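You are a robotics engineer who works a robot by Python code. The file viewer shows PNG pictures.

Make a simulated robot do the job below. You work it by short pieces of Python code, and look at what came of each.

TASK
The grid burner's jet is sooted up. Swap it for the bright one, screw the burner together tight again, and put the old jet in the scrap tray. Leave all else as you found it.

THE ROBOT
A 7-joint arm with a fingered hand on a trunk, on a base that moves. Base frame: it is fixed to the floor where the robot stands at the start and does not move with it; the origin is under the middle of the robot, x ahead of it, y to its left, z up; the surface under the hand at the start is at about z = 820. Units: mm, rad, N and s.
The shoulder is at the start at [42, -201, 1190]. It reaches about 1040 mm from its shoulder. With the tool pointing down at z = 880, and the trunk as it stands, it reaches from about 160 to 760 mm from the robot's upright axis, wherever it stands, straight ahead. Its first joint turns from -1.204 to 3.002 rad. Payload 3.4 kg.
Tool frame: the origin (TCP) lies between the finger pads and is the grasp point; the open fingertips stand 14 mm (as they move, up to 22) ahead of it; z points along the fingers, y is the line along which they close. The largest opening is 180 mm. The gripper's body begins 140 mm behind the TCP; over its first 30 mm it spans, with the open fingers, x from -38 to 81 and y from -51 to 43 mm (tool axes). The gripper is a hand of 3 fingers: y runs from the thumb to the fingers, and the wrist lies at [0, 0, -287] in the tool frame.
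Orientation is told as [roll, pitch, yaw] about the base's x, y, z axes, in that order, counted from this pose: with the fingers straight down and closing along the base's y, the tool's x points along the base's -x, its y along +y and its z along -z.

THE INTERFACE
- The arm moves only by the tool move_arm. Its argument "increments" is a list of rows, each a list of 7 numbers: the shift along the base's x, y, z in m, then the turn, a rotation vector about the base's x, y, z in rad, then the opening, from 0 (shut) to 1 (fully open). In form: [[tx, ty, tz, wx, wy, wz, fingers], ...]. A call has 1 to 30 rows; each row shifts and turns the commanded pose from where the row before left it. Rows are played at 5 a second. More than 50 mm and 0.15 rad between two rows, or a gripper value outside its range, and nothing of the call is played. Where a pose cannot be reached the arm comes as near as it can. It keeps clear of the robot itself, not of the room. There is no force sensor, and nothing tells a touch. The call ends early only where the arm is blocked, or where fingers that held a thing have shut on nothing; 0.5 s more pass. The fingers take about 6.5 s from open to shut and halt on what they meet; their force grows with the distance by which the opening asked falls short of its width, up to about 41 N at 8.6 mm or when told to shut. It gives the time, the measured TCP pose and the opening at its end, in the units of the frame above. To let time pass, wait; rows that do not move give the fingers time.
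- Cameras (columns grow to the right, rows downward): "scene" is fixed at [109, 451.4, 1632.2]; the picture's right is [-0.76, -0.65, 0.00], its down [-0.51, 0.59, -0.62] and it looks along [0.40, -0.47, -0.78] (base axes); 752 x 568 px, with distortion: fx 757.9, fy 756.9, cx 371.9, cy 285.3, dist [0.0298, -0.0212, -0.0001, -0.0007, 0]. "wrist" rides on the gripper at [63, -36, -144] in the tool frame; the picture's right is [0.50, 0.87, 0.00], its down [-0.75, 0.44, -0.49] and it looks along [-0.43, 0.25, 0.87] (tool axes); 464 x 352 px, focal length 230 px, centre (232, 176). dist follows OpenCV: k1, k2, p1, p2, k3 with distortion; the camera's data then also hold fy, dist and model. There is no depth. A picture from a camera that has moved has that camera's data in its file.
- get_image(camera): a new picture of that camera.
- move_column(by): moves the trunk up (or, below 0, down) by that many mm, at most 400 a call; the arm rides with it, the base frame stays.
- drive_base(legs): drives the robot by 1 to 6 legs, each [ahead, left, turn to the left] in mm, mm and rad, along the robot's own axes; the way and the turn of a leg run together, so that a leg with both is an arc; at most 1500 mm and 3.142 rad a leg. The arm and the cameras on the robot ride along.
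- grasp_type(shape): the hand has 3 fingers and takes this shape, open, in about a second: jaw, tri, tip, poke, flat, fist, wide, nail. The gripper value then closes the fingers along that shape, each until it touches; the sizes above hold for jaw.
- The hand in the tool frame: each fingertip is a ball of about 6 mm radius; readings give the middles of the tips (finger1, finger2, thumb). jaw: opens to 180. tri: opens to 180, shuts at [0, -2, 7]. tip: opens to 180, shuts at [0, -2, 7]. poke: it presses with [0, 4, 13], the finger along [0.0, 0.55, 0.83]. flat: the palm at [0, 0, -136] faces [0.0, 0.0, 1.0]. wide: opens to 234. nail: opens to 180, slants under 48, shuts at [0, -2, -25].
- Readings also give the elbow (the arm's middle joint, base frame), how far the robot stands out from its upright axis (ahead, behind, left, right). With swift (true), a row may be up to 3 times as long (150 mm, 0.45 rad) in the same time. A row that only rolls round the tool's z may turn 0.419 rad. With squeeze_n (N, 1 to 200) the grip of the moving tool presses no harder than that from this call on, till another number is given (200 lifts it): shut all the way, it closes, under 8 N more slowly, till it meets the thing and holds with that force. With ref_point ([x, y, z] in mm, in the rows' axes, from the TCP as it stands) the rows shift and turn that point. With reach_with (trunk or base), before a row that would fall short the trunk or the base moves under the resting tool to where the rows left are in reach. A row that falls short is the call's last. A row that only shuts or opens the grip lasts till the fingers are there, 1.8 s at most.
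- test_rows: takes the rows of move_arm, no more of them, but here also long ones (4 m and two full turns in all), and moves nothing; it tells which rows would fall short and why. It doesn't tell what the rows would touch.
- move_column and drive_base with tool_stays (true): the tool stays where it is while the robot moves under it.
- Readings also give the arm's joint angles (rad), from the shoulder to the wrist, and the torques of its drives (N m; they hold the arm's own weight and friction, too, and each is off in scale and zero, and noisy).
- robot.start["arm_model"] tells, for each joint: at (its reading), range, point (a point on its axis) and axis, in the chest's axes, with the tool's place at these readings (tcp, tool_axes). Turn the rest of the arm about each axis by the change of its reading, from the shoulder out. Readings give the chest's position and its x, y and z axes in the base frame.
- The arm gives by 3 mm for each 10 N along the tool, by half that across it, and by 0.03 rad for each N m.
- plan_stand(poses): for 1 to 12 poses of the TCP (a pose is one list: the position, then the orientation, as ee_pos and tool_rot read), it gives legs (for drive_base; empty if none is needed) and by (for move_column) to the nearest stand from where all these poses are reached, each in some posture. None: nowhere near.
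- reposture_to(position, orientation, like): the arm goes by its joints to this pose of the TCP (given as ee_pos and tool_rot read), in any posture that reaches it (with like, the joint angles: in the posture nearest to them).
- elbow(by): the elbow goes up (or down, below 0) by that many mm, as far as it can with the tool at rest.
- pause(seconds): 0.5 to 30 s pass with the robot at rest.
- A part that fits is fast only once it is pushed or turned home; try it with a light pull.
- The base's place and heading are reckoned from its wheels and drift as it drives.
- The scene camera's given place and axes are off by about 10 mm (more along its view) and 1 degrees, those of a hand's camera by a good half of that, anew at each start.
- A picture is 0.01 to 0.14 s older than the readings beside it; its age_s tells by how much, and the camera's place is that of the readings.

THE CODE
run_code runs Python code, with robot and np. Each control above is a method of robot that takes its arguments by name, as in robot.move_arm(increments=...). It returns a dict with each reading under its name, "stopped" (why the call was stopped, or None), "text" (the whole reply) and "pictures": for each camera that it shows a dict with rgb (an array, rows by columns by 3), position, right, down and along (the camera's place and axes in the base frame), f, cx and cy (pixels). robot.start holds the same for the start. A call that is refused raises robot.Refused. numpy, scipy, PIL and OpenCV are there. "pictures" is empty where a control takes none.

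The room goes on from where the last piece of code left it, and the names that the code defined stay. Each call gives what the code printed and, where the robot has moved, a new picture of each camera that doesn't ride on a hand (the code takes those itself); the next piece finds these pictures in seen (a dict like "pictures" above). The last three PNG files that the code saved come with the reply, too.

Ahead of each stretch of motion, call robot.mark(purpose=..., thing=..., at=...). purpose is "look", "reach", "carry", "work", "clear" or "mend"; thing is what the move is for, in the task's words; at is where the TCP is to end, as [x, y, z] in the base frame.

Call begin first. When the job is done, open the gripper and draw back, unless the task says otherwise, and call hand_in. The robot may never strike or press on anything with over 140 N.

Request:
begin()

```text
The code runs in /workdir/runs/start0.
time: 0.0
ee_pos: [440.8, 45.3, 1182.1]
tool_rot: [0.002, 0.002, 0.0]
opening: 180.1
shape: jaw
fingertips: [[83.8, 47.5, 6.7], [-82.9, 47.6, 7.0], [-0.3, -96.0, 6.9]]
joint angles: [2.009, 0.279, -1.306, 1.494, -1.229, 1.944, 2.897]
joint torques: [22.84, 0.22, 8.18, -3.14, 0.88, 0.1, 0.14]
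elbow: [392.4, -278.3, 1333.7]
trunk travel left (down, up): [-298.0, 245.0]
robot x, y, heading: [2.0, -0.8, -0.002]
stands out: [553.0, 255.0, 238.0, 357.0]
chest position: [27.3, -2.2, 1190.9]
chest axes: [[0.997, 0.0002, -0.0776], [0.0, 1.0, 0.0024], [0.0776, -0.0024, 0.997]]
at 0 s; pictures: scene
```

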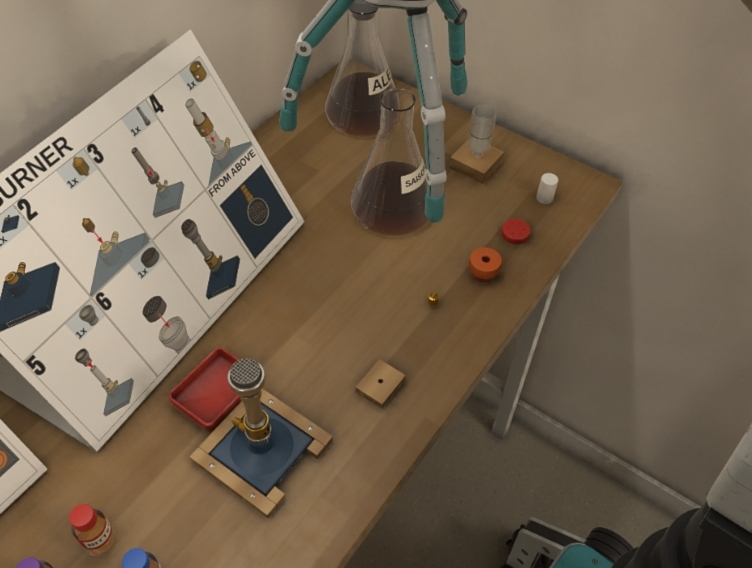

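```python
from PIL import Image
import cv2, json
print(robot.start.keys())
print(robot.start['arm_model'])
s=robot.get_image(camera='scene'); w=robot.get_image(camera='wrist')
S=s['pictures']['scene']; W=w['pictures']['wrist']
print({k:v for k,v in S.items() if k!='rgb'})
print({k:v for k,v in W.items() if k!='rgb'})
def crop(img,box,sc,name):
    im=Image.fromarray(np.asarray(img).astype(np.uint8)).crop(box)
    im=im.resize((int(im.width*sc),int(im.height*sc)),Image.LANCZOS); im.save(name)
crop(W['rgb'],(0,0,464,352),2.5,'w.png')
crop(S['rgb'],(0,20,320,460),3,'poster.png')
crop(S['rgb'],(150,270,460,530),4,'burner.png')
```

```text
dict_keys(['stopped', 'text', 'time', 'ee_pos', 'tool_rot', 'opening', 'shape', 'fingertips', 'joint angles', 'joint torques', 'elbow', 'trunk travel left (down, up)', 'robot x, y, heading', 'stands out', 'chest position', 'chest axes', 'pictures', 'arm_model'])
{'at': [2.0094, 0.27995, -1.30603, 1.49348, -1.22836, 1.94517, 2.89672], 'range': [[-1.15192, 2.96706], [-0.40143, 2.56563], [-2.56563, 2.56563], [0.03491, 2.51327], [-2.86234, 2.86234], [-2.00713, 2.00713], [-3.00197, 3.00197]], 'point': [[15.8, -123.2, 0.7], [15.7, -198.1, 0.8], [116.0, -229.9, 48.4], [354.1, -274.3, 170.5], [403.9, -182.7, 225.9], [387.1, 51.9, 312.2], [391.5, 51.7, 257.4]], 'axis': [[-0.0002, -1.0, 0.0024], [0.4278, -0.0022, -0.9039], [0.8686, -0.2755, 0.4118], [-0.4783, -0.2494, 0.8421], [0.1959, 0.9044, 0.3791], [-0.967, 0.2425, -0.0787], [0.0802, -0.0038, -0.9968]], 'slides': [False, False, False, False, False, False, False], 'tcp': [410.1, 50.8, 26.0], 'tool_axes': [[-0.9968, 0.0, -0.0802], [0.0003, 1.0, -0.0038], [0.0802, -0.0038, -0.9968]]}
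{'position': array([ 109. ,  451.4, 1632.2]), 'right': array([-0.7591, -0.651 ,  0.    ]), 'down': array([-0.51  ,  0.5946, -0.6216]), 'along': array([ 0.4046, -0.4718, -0.7834]), 'f': 757.9, 'cx': 371.9, 'cy': 285.3, 'fy': 756.9, 'dist': array([ 0.0298, -0.0212, -0.0001, -0.0007,  0.    ]), 'model': 'radial', 'age_s': 0.048}
{'position': array([ 378.3,    8.2, 1328.4]), 'right': array([-0.5008,  0.8655,  0.0035]), 'down': array([0.754 , 0.4343, 0.4927]), 'along': array([ 0.425 ,  0.2494, -0.8701]), 'f': 229.9, 'cx': 232.0, 'cy': 176.0, 'age_s': 0.023}
at 0 s; pictures: w.png, poster.png, burner.png
```

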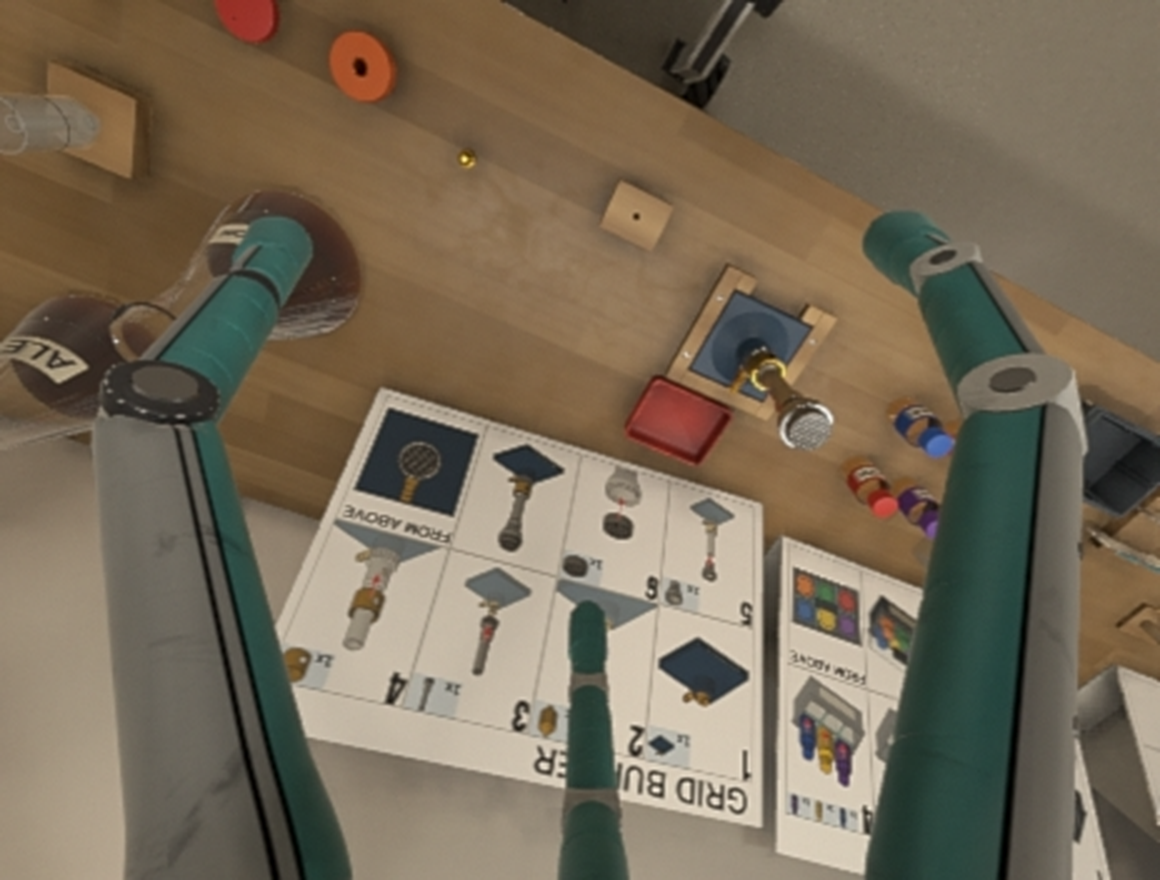

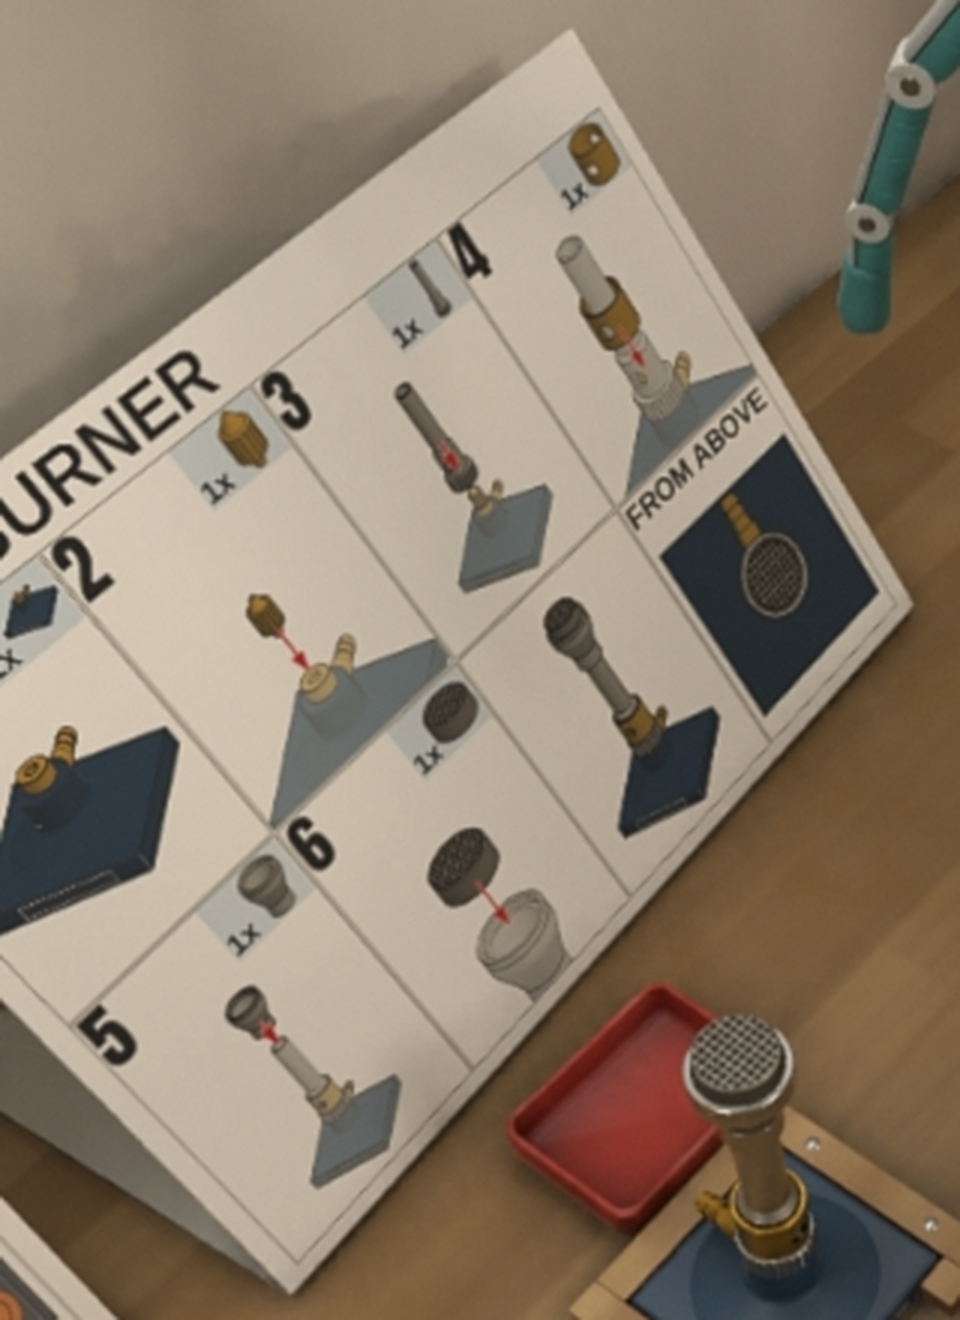

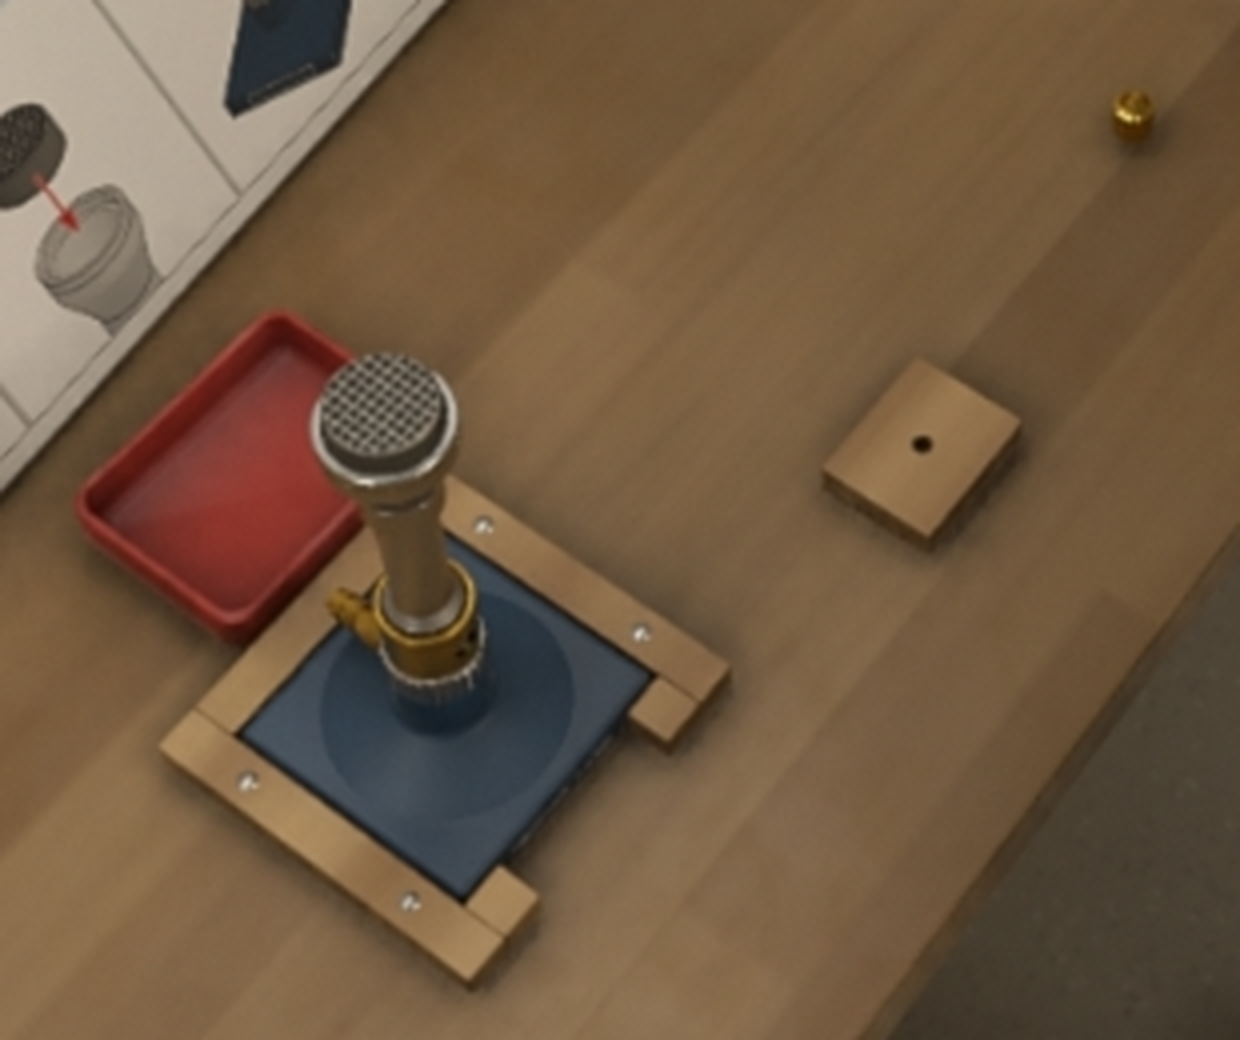

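```python
def grab(cam,n=12):
    acc=None
    for i in range(n):
        p=robot.get_image(camera=cam)['pictures'][cam]
        a=np.asarray(p['rgb']).astype(np.float64)
        acc=a if acc is None else acc+a
    p=dict(p); p['rgb']=acc/n
    return p
import time
t=time.time()
S0=grab('scene'); W0=grab('wrist')
print(time.time()-t)
def crop(img,box,sc,name,grid=None,gain=1.0):
    a=np.clip(np.asarray(img)*gain,0,255).astype(np.uint8)
    im=Image.fromarray(a).crop(box)
    im=im.resize((int(im.width*sc),int(im.height*sc)),Image.BICUBIC)
    if grid:
        from PIL import ImageDraw
        d=ImageDraw.Draw(im)
        for x in range((box[0]//grid+1)*grid,box[2],grid):
            X=(x+0.5-box[0])*sc; d.line([(X,0),(X,10)],fill=(255,255,0)); d.text((X+2,10),str(x),fill=(255,255,0))
        for y in range((box[1]//grid+1)*grid,box[3],grid):
            Y=(y+0.5-box[1])*sc; d.line([(0,Y),(10,Y)],fill=(255,255,0)); d.text((12,Y-5),str(y),fill=(255,255,0))
    im.save(name); return im
crop(S0['rgb'],(210,345,300,470),10,'a.png',10,1.3)
crop(S0['rgb'],(408,275,458,325),18,'b.png',10,1.3)
crop(S0['rgb'],(50,90,230,300),6,'c.png',None,1.2)
```

```text
7.230208158493042
at 0 s; pictures: a.png, b.png, c.png
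```

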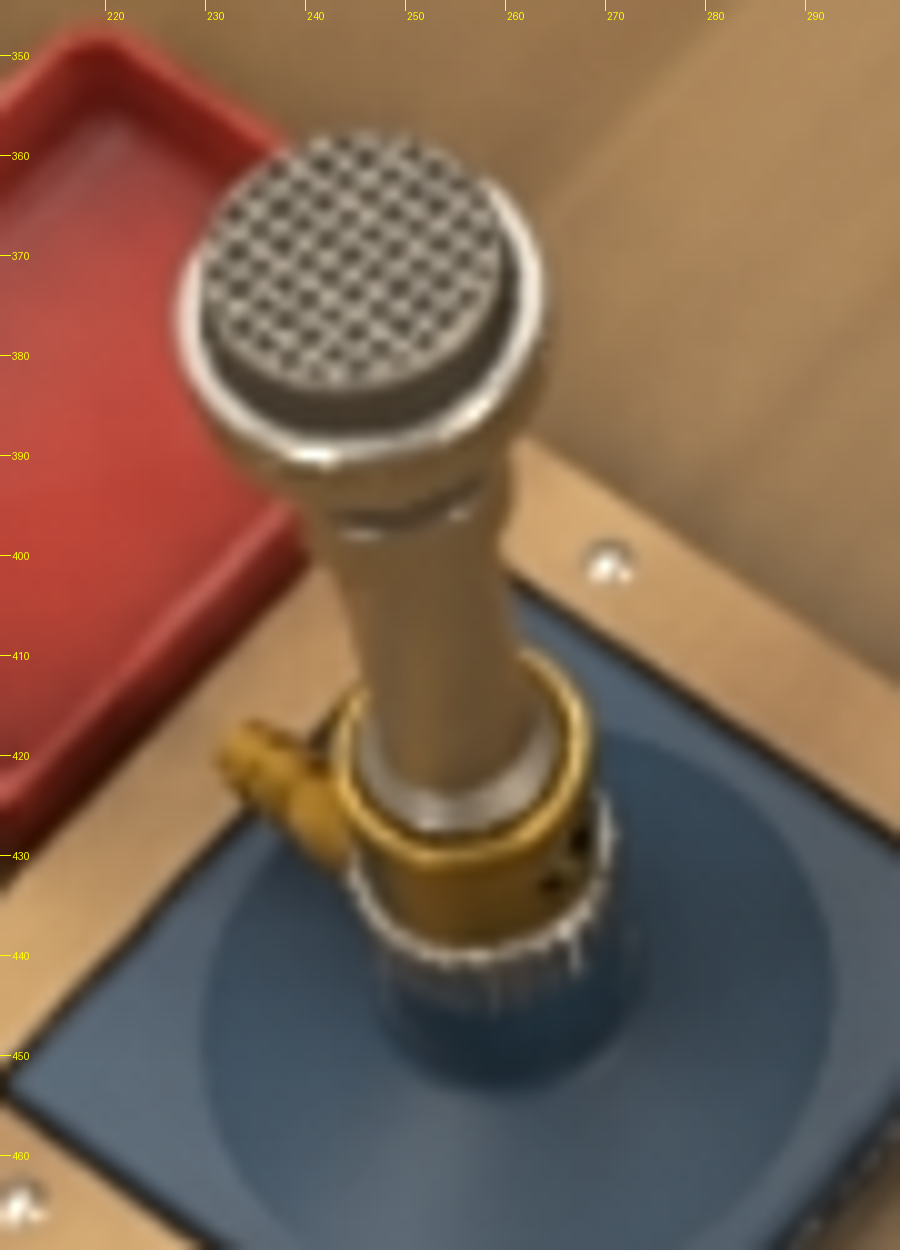

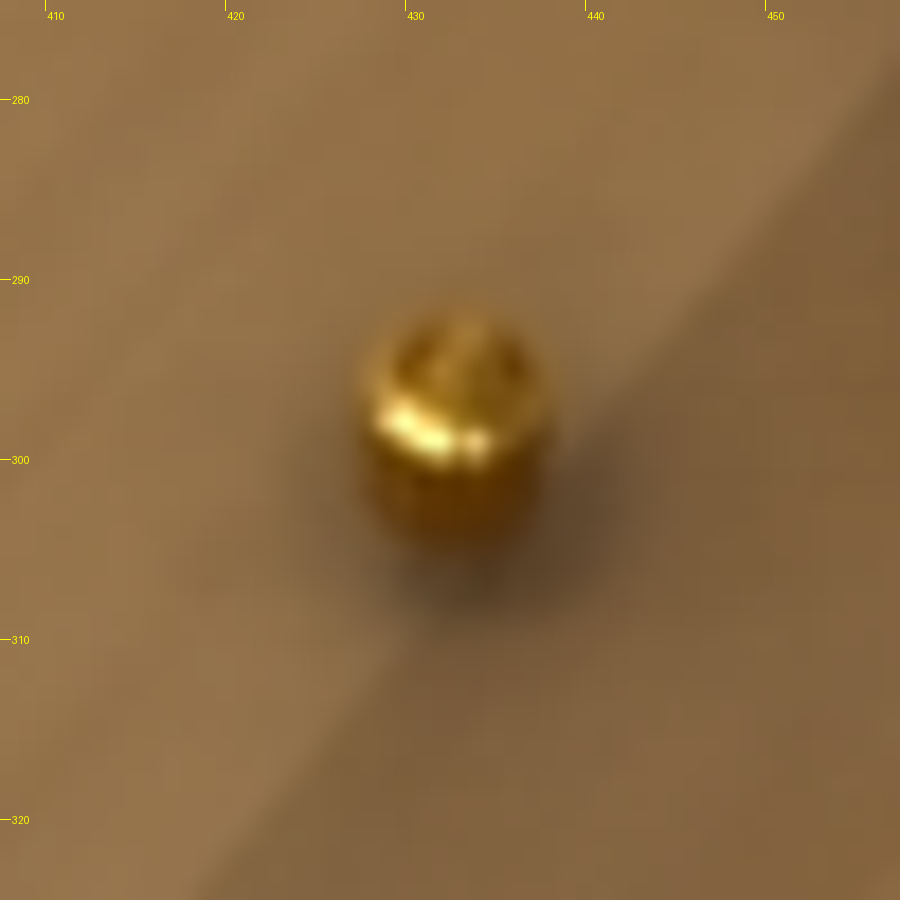

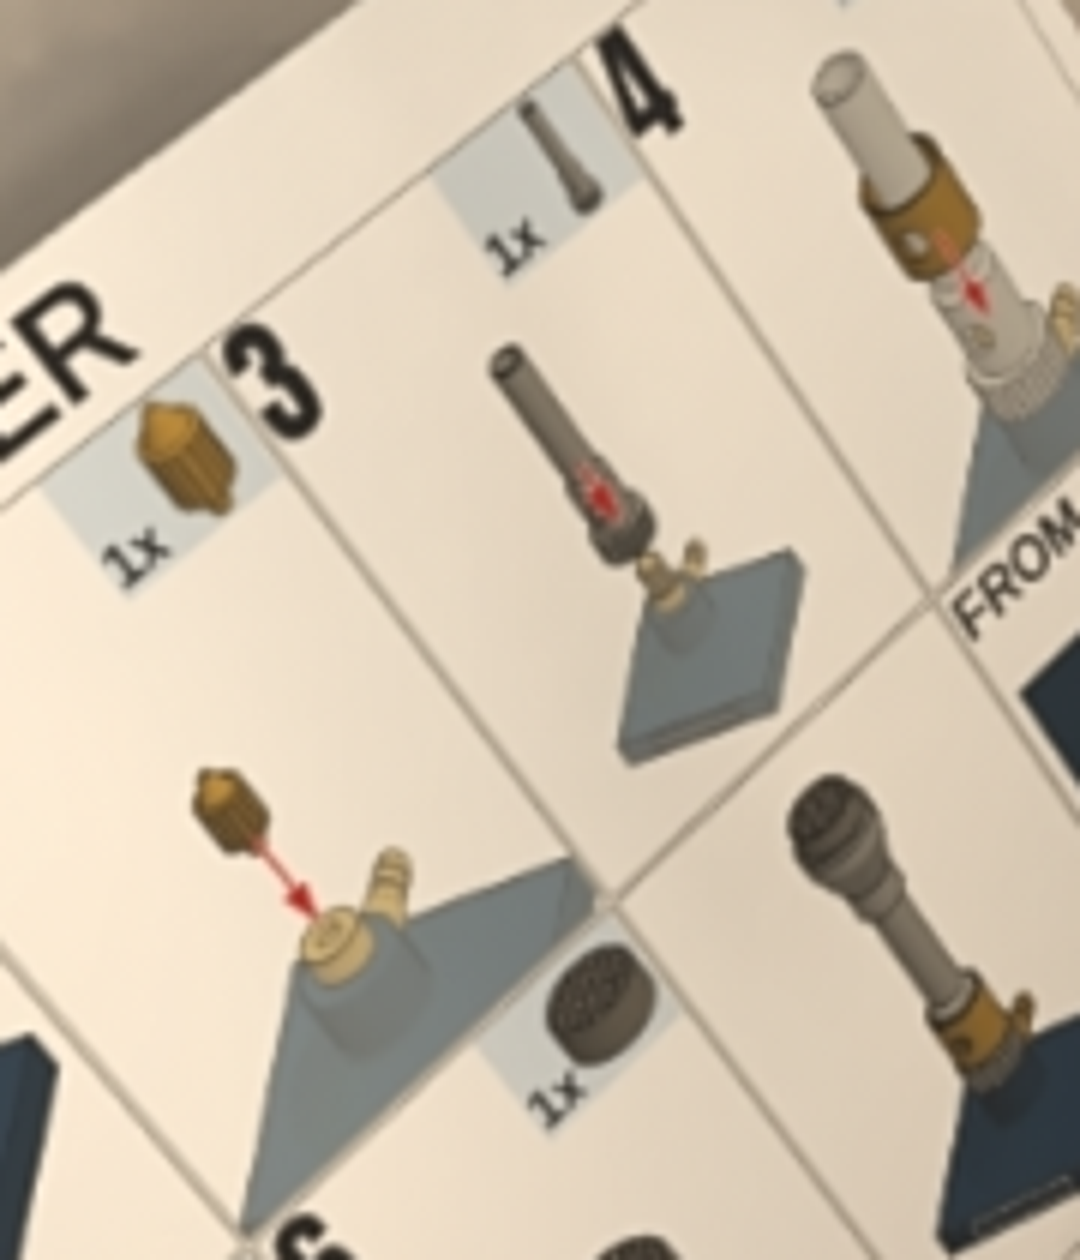

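```python
def ray(P,u,v):
    if 'dist' in P:
        K=np.array([[P['f'],0,P['cx']],[0,P.get('fy',P['f']),P['cy']],[0,0,1]])
        x,y=cv2.undistortPoints(np.array([[[u,v]]],float),K,np.array(P['dist'],float))[0,0]
    else:
        x=(u-P['cx'])/P['f']; y=(v-P['cy'])/P['f']
    d=x*np.array(P['right'])+y*np.array(P['down'])+np.array(P['along'])
    return np.array(P['position'],float),d/np.linalg.norm(d)
def onz(P,u,v,z):
    o,d=ray(P,u,v); return o+d*(z-o[2])/d[2]
def proj(P,X):
    X=np.atleast_2d(np.array(X,float))-np.array(P['position'])
    x=X@np.array(P['right']); y=X@np.array(P['down']); z=X@np.array(P['along'])
    x=x/z;y=y/z
    if 'dist' in P:
        k1,k2,p1,p2,k3=P['dist']; r2=x*x+y*y; g=1+k1*r2+k2*r2**2+k3*r2**3
        x,y=x*g+2*p1*x*y+p2*(r2+2*x*x), y*g+p1*(r2+2*y*y)+2*p2*x*y
    return np.stack([P['f']*x+P['cx'],P.get('fy',P['f'])*y+P['cy']],-1).squeeze()
def tri(obs):
    A=np.zeros((3,3));b=np.zeros(3);R=[]
    for P,u,v in obs:
        o,d=ray(P,u,v);M=np.eye(3)-np.outer(d,d);A+=M;b+=M@o;R.append((o,M))
    X=np.linalg.solve(A,b)
    return X,[round(float(np.linalg.norm(M@(X-o))),2) for o,M in R]
np.set_printoptions(precision=3,suppress=True)
crop(W0['rgb'],(235,65,345,190),9,'a.png',10,1.3)
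crop(W0['rgb'],(110,0,210,85),10,'b.png',10,1.3)
# poster corners
A,_=tri([(S0,304,222),(W0,384/2.5,390/2.5)]);B,_=tri([(S0,97,451),(W0,763/2.5,503/2.5)]);C,_=tri([(S0,191,30),(W0,232/2.5,724/2.5)])
print(A,B,C)
ex=(A-B); ey=(C-A)
Wd=1500;Hd=int(Wd*np.linalg.norm(ey)/np.linalg.norm(ex))
uu,vv=np.meshgrid(np.linspace(0,1,Wd),np.linspace(1,0,Hd))
X=B+uu[...,None]*ex+vv[...,None]*ey
m=proj(S0,X.reshape(-1,3)).reshape(Hd,Wd,2).astype(np.float32)
Image.fromarray(np.clip(cv2.remap(S0['rgb'].astype(np.float32),m[...,0],m[...,1],cv2.INTER_CUBIC)*1.2,0,255).astype(np.uint8)).save('c.png')
print('jet',tri([(S0,433,298),(W0,186,63)]))
print('hole',tri([(S0,380,380.5),(W0,254,86)]))
print('grid',tri([(S0,244.5,370.5),(W0,322.5,170.5)]))
```

```text
[647.763 -33.938 865.659] [594.673 357.494 835.482] [ 792.489  -16.441 1101.803]
jet (array([441.18 , -52.178, 852.5  ]), [3.64, 3.64])
hole (array([414.626,  81.743, 842.922]), [1.22, 1.22])
grid (array([460.786, 229.856, 994.1  ]), [2.91, 2.91])
at 0 s; pictures: a.png, b.png, c.png
```

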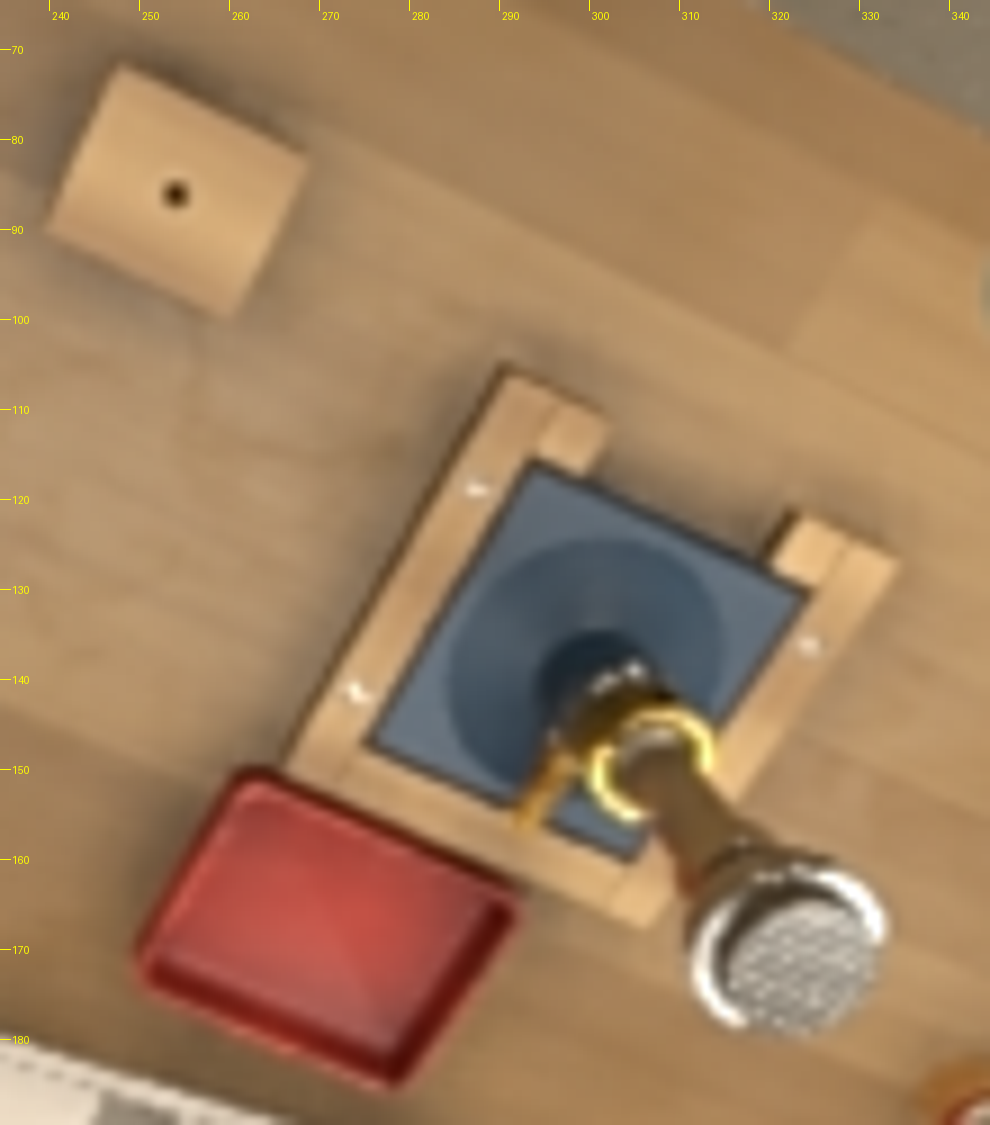

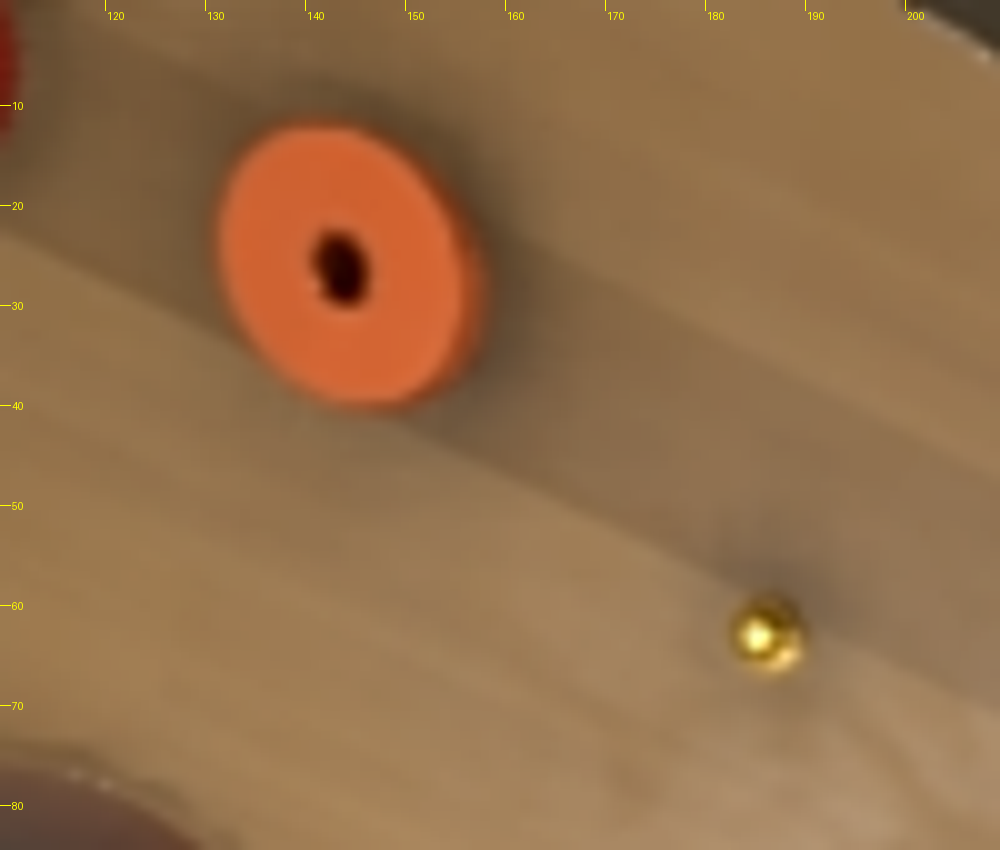

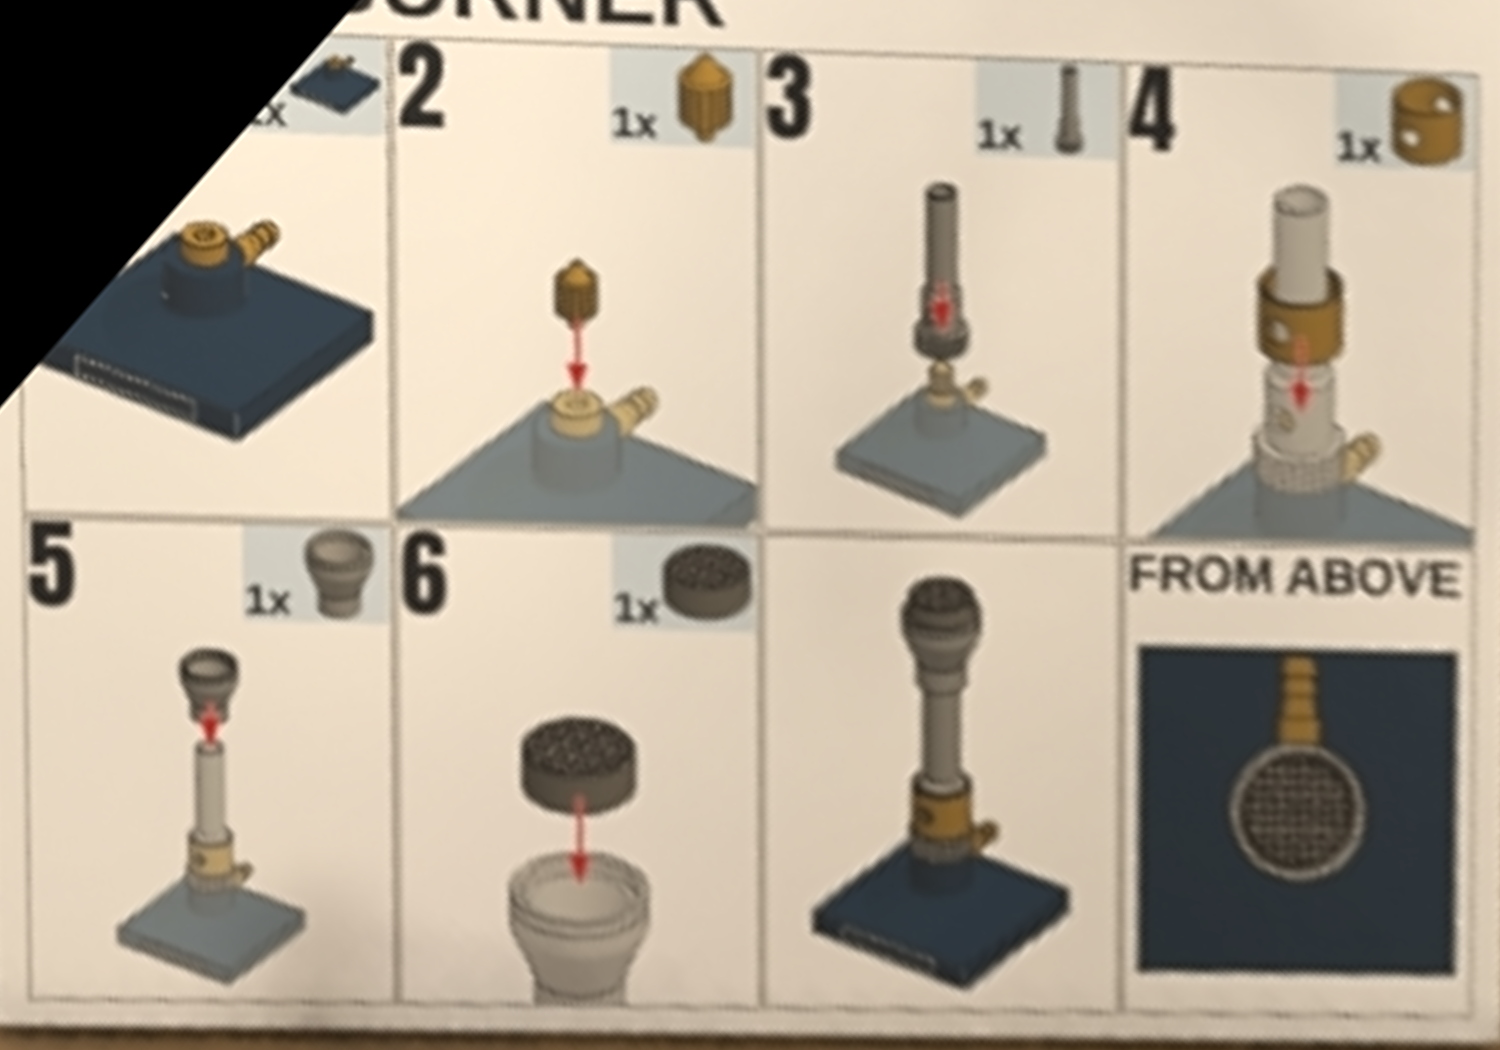

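```python
crop(S0['rgb'],(265,0,485,235),5,'a.png',10,1.3)
crop(W0['rgb'],(0,0,464,352),3,'b.png',20,1.3)
r=robot.test_rows(increments=[[0.024,0.18,-0.14,0,0,0,0.5],[0,0,-0.12,0,0,0,0.5],[0,0,0,0,0,2.8,0.1],[0,0,0,0,0,2.8,0.1]])
print(r['text'])
for nm,(a,b) in dict(base=((261,446),(299.5,139))).items():
    print(onz(S0,*a,832),onz(W0,*b,832))
```

```text
every row is in reach
fingertips at the last pose, as now bent (base frame): [[430.0, 316.0, 917.0], [559.0, 211.0, 917.0], [404.0, 152.0, 917.0]]
[465.201 232.112 832.   ] [460.276 235.168 832.   ]
at 0 s; pictures: scene, a.png, b.png
```

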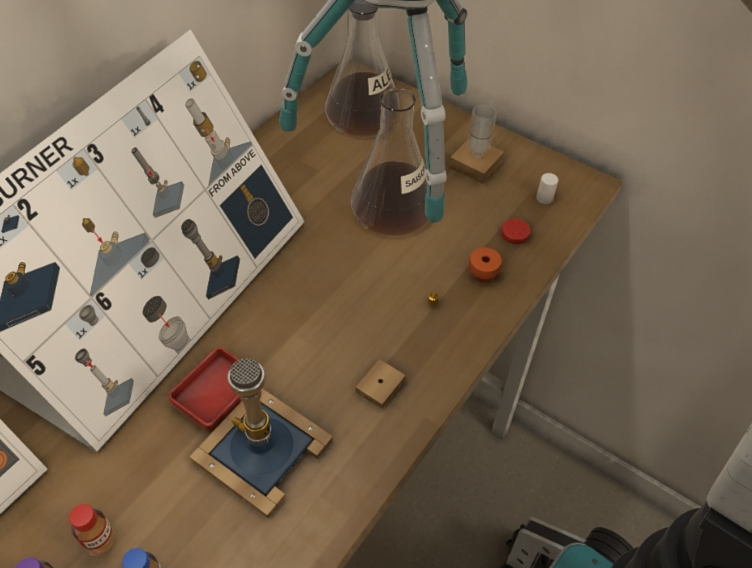

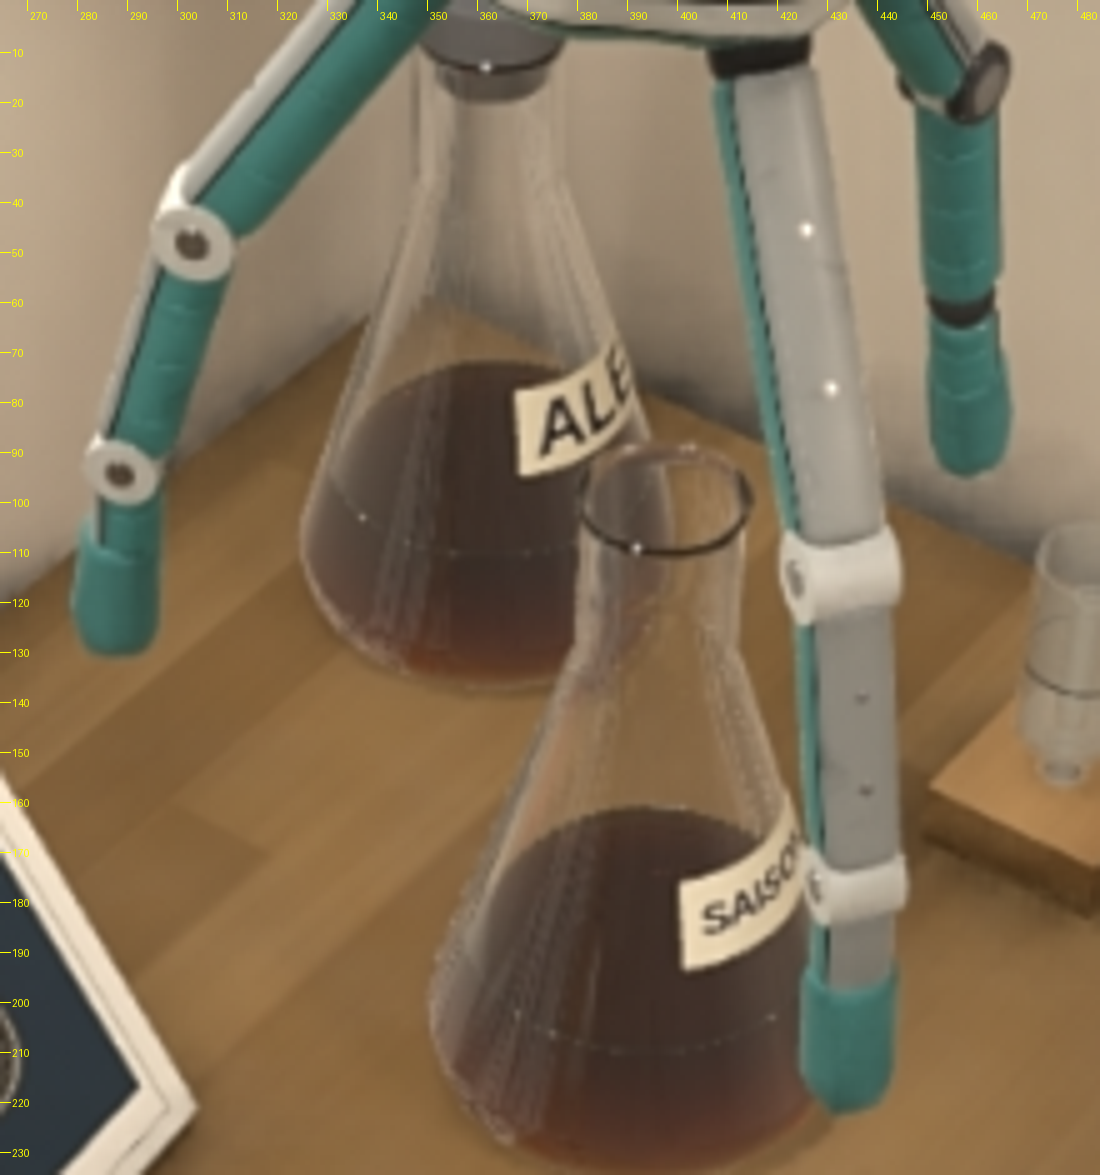

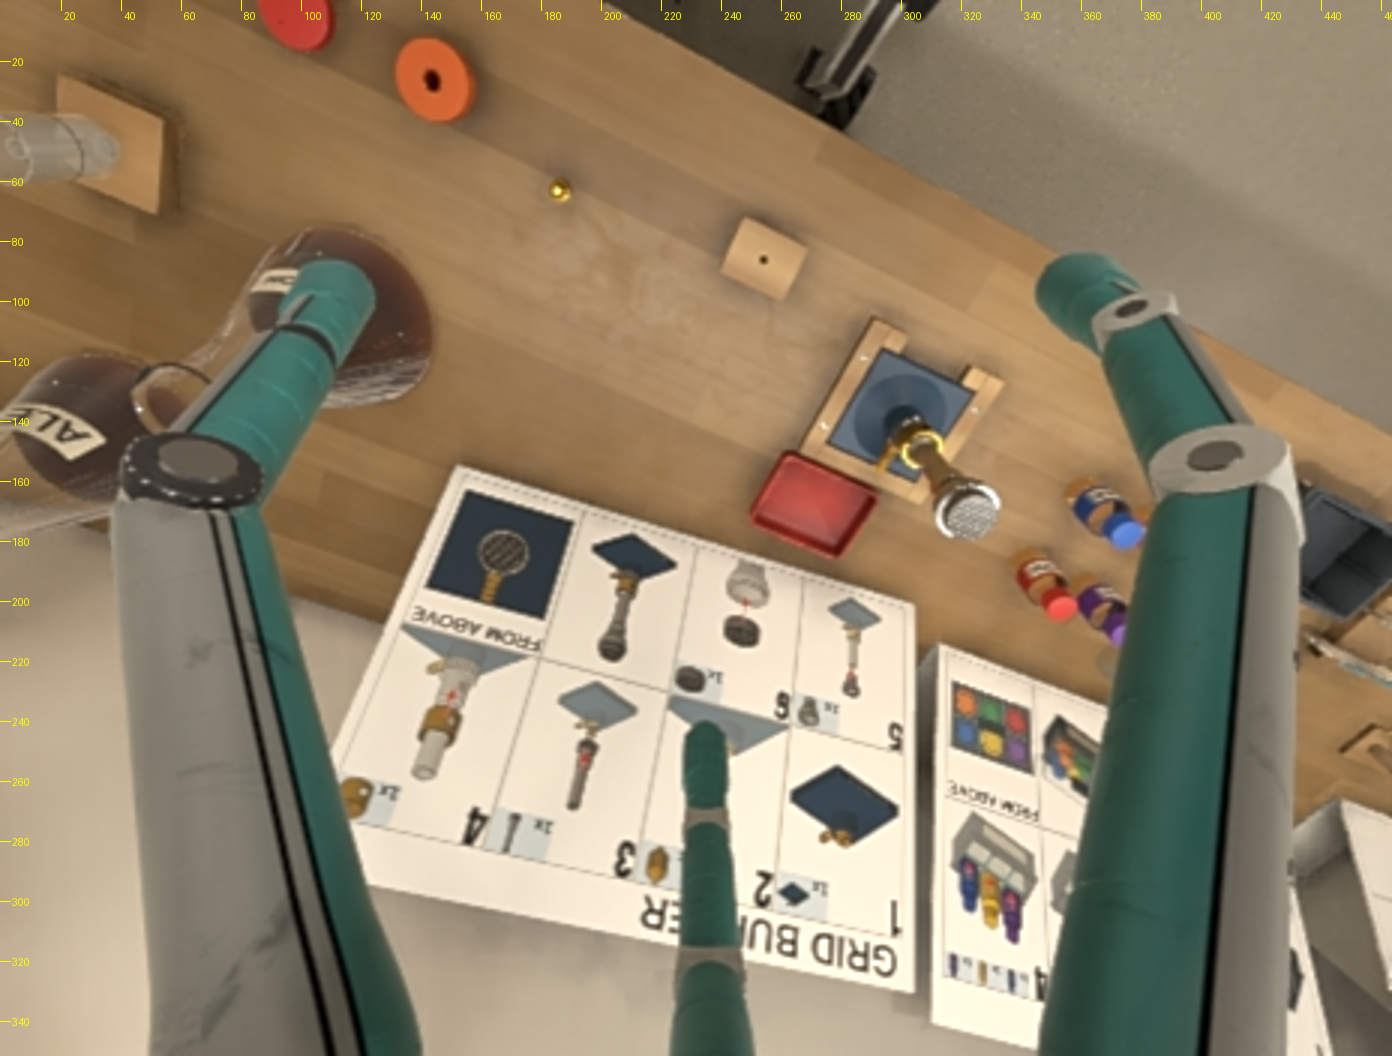

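```python
from scipy.spatial.transform import Rotation as Rot
R0=np.diag([-1.,1,-1])
def Rtool(rpy): return Rot.from_euler('xyz',rpy).as_matrix()@R0
KEYS=['time','ee_pos','tool_rot','opening','fingertips','joint angles','joint torques','stopped']
def show(r):
    for k in KEYS: print(k,r.get(k))
views=[]
def snap(name,n=8):
    r=robot.get_image(camera='wrist')
    v=dict(name=name,r={k:r[k] for k in r if k!='pictures'},W=grab('wrist',n),S=grab('scene',n))
    views.append(v); return v
v0=snap('start'); print(v0['r'])
def line(d,w,o0,o1,n,ease=True):
    t=np.linspace(0,1,n+1)
    s=(1-np.cos(np.pi*t))/2 if ease else t
    ds=np.diff(s)
    return [[*(np.array(d)*k/1000).tolist(),*(np.array(w)*k).tolist(),float(o1 if o0 is None else o0+(o1-o0)*t[i+1])] for i,k in enumerate(ds)]
robot.mark(purpose='reach',thing='burner barrel',at=[463,232,1020])
p=np.array(robot.start['ee_pos'])
r=robot.move_arm(increments=line(np.array([463,232,1020])-p,[0,0,0.35],None,0.36,16))
show(r)
v1=snap('above')
crop(v1['W']['rgb'],(0,0,464,352),3,'b.png',20,1.3)
```

```text
{'stopped': None, 'text': 'taken', 'taken': ''}
time 4.3
ee_pos [461.9, 232.4, 1022.1]
tool_rot [-0.005, 0.003, 0.346]
opening 65.7
fingertips [[32.9, 19.3, 7.0], [-33.0, 19.0, 6.5], [-0.3, -38.7, 7.4]]
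joint angles [1.963, -0.134, -1.67, 1.194, -1.23, 1.562, 2.534]
joint torques [24.47, 3.09, 8.1, -4.12, 0.89, 0.19, 0.06]
stopped None
at 4 s; pictures: scene, b.png
```

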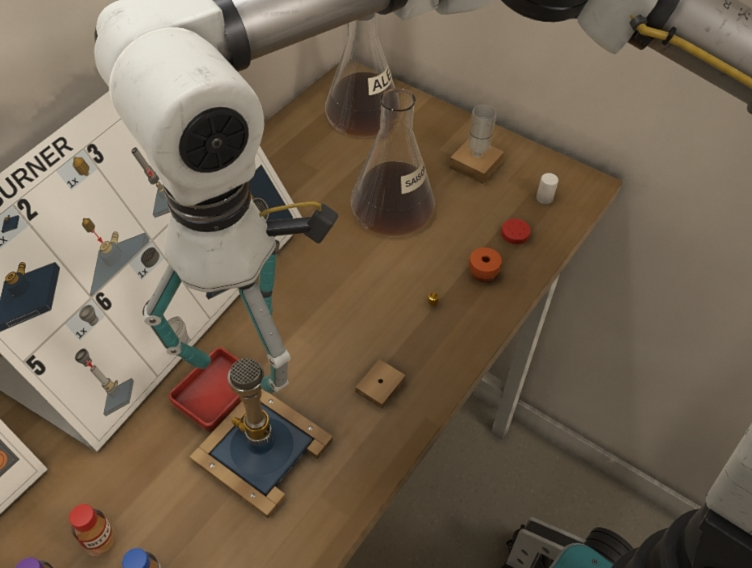

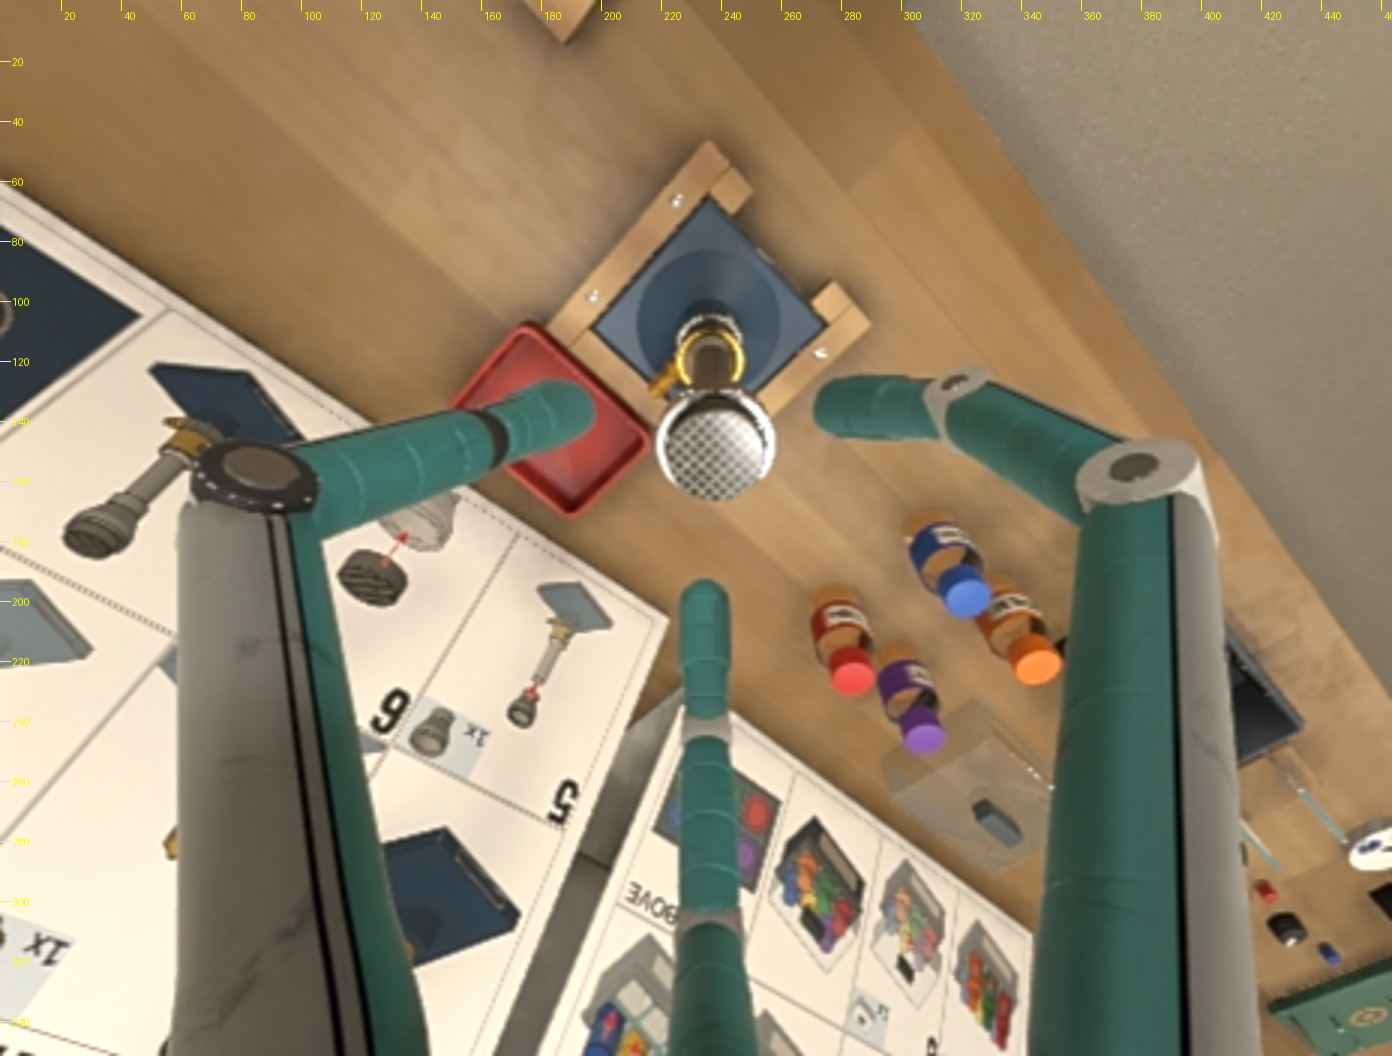

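```python
v0['r']=robot.start; v1['r']=r
def snap(name,r,n=8):
    v=dict(name=name,r={k:r[k] for k in r if k!='pictures'},W=grab('wrist',n),S=grab('scene',n))
    views.append(v); return v
crop(v1['W']['rgb'],(145,35,300,180),8,'a.png',10,1.2)
crop(S0['rgb'],(165,340,415,525),5.5,'b.png',10,1.3)
crop(v1['S']['rgb'],(135,240,305,420),7,'c.png',10,1.3)
for v in views:
    R=Rtool(v['r']['tool_rot']); P=v['W']
    print(R.T@(P['position']-np.array(v['r']['ee_pos'])),R.T@P['right'],R.T@P['down'],R.T@P['along'])
```

```text
[  62.792  -36.808 -146.249] [ 0.501  0.866 -0.001] [-0.753  0.435 -0.493] [-0.427  0.248  0.87 ]
[  62.81   -37.228 -143.728] [ 0.5    0.866 -0.   ] [-0.753  0.435 -0.494] [-0.427  0.247  0.87 ]
at 4 s; pictures: a.png, b.png, c.png
```

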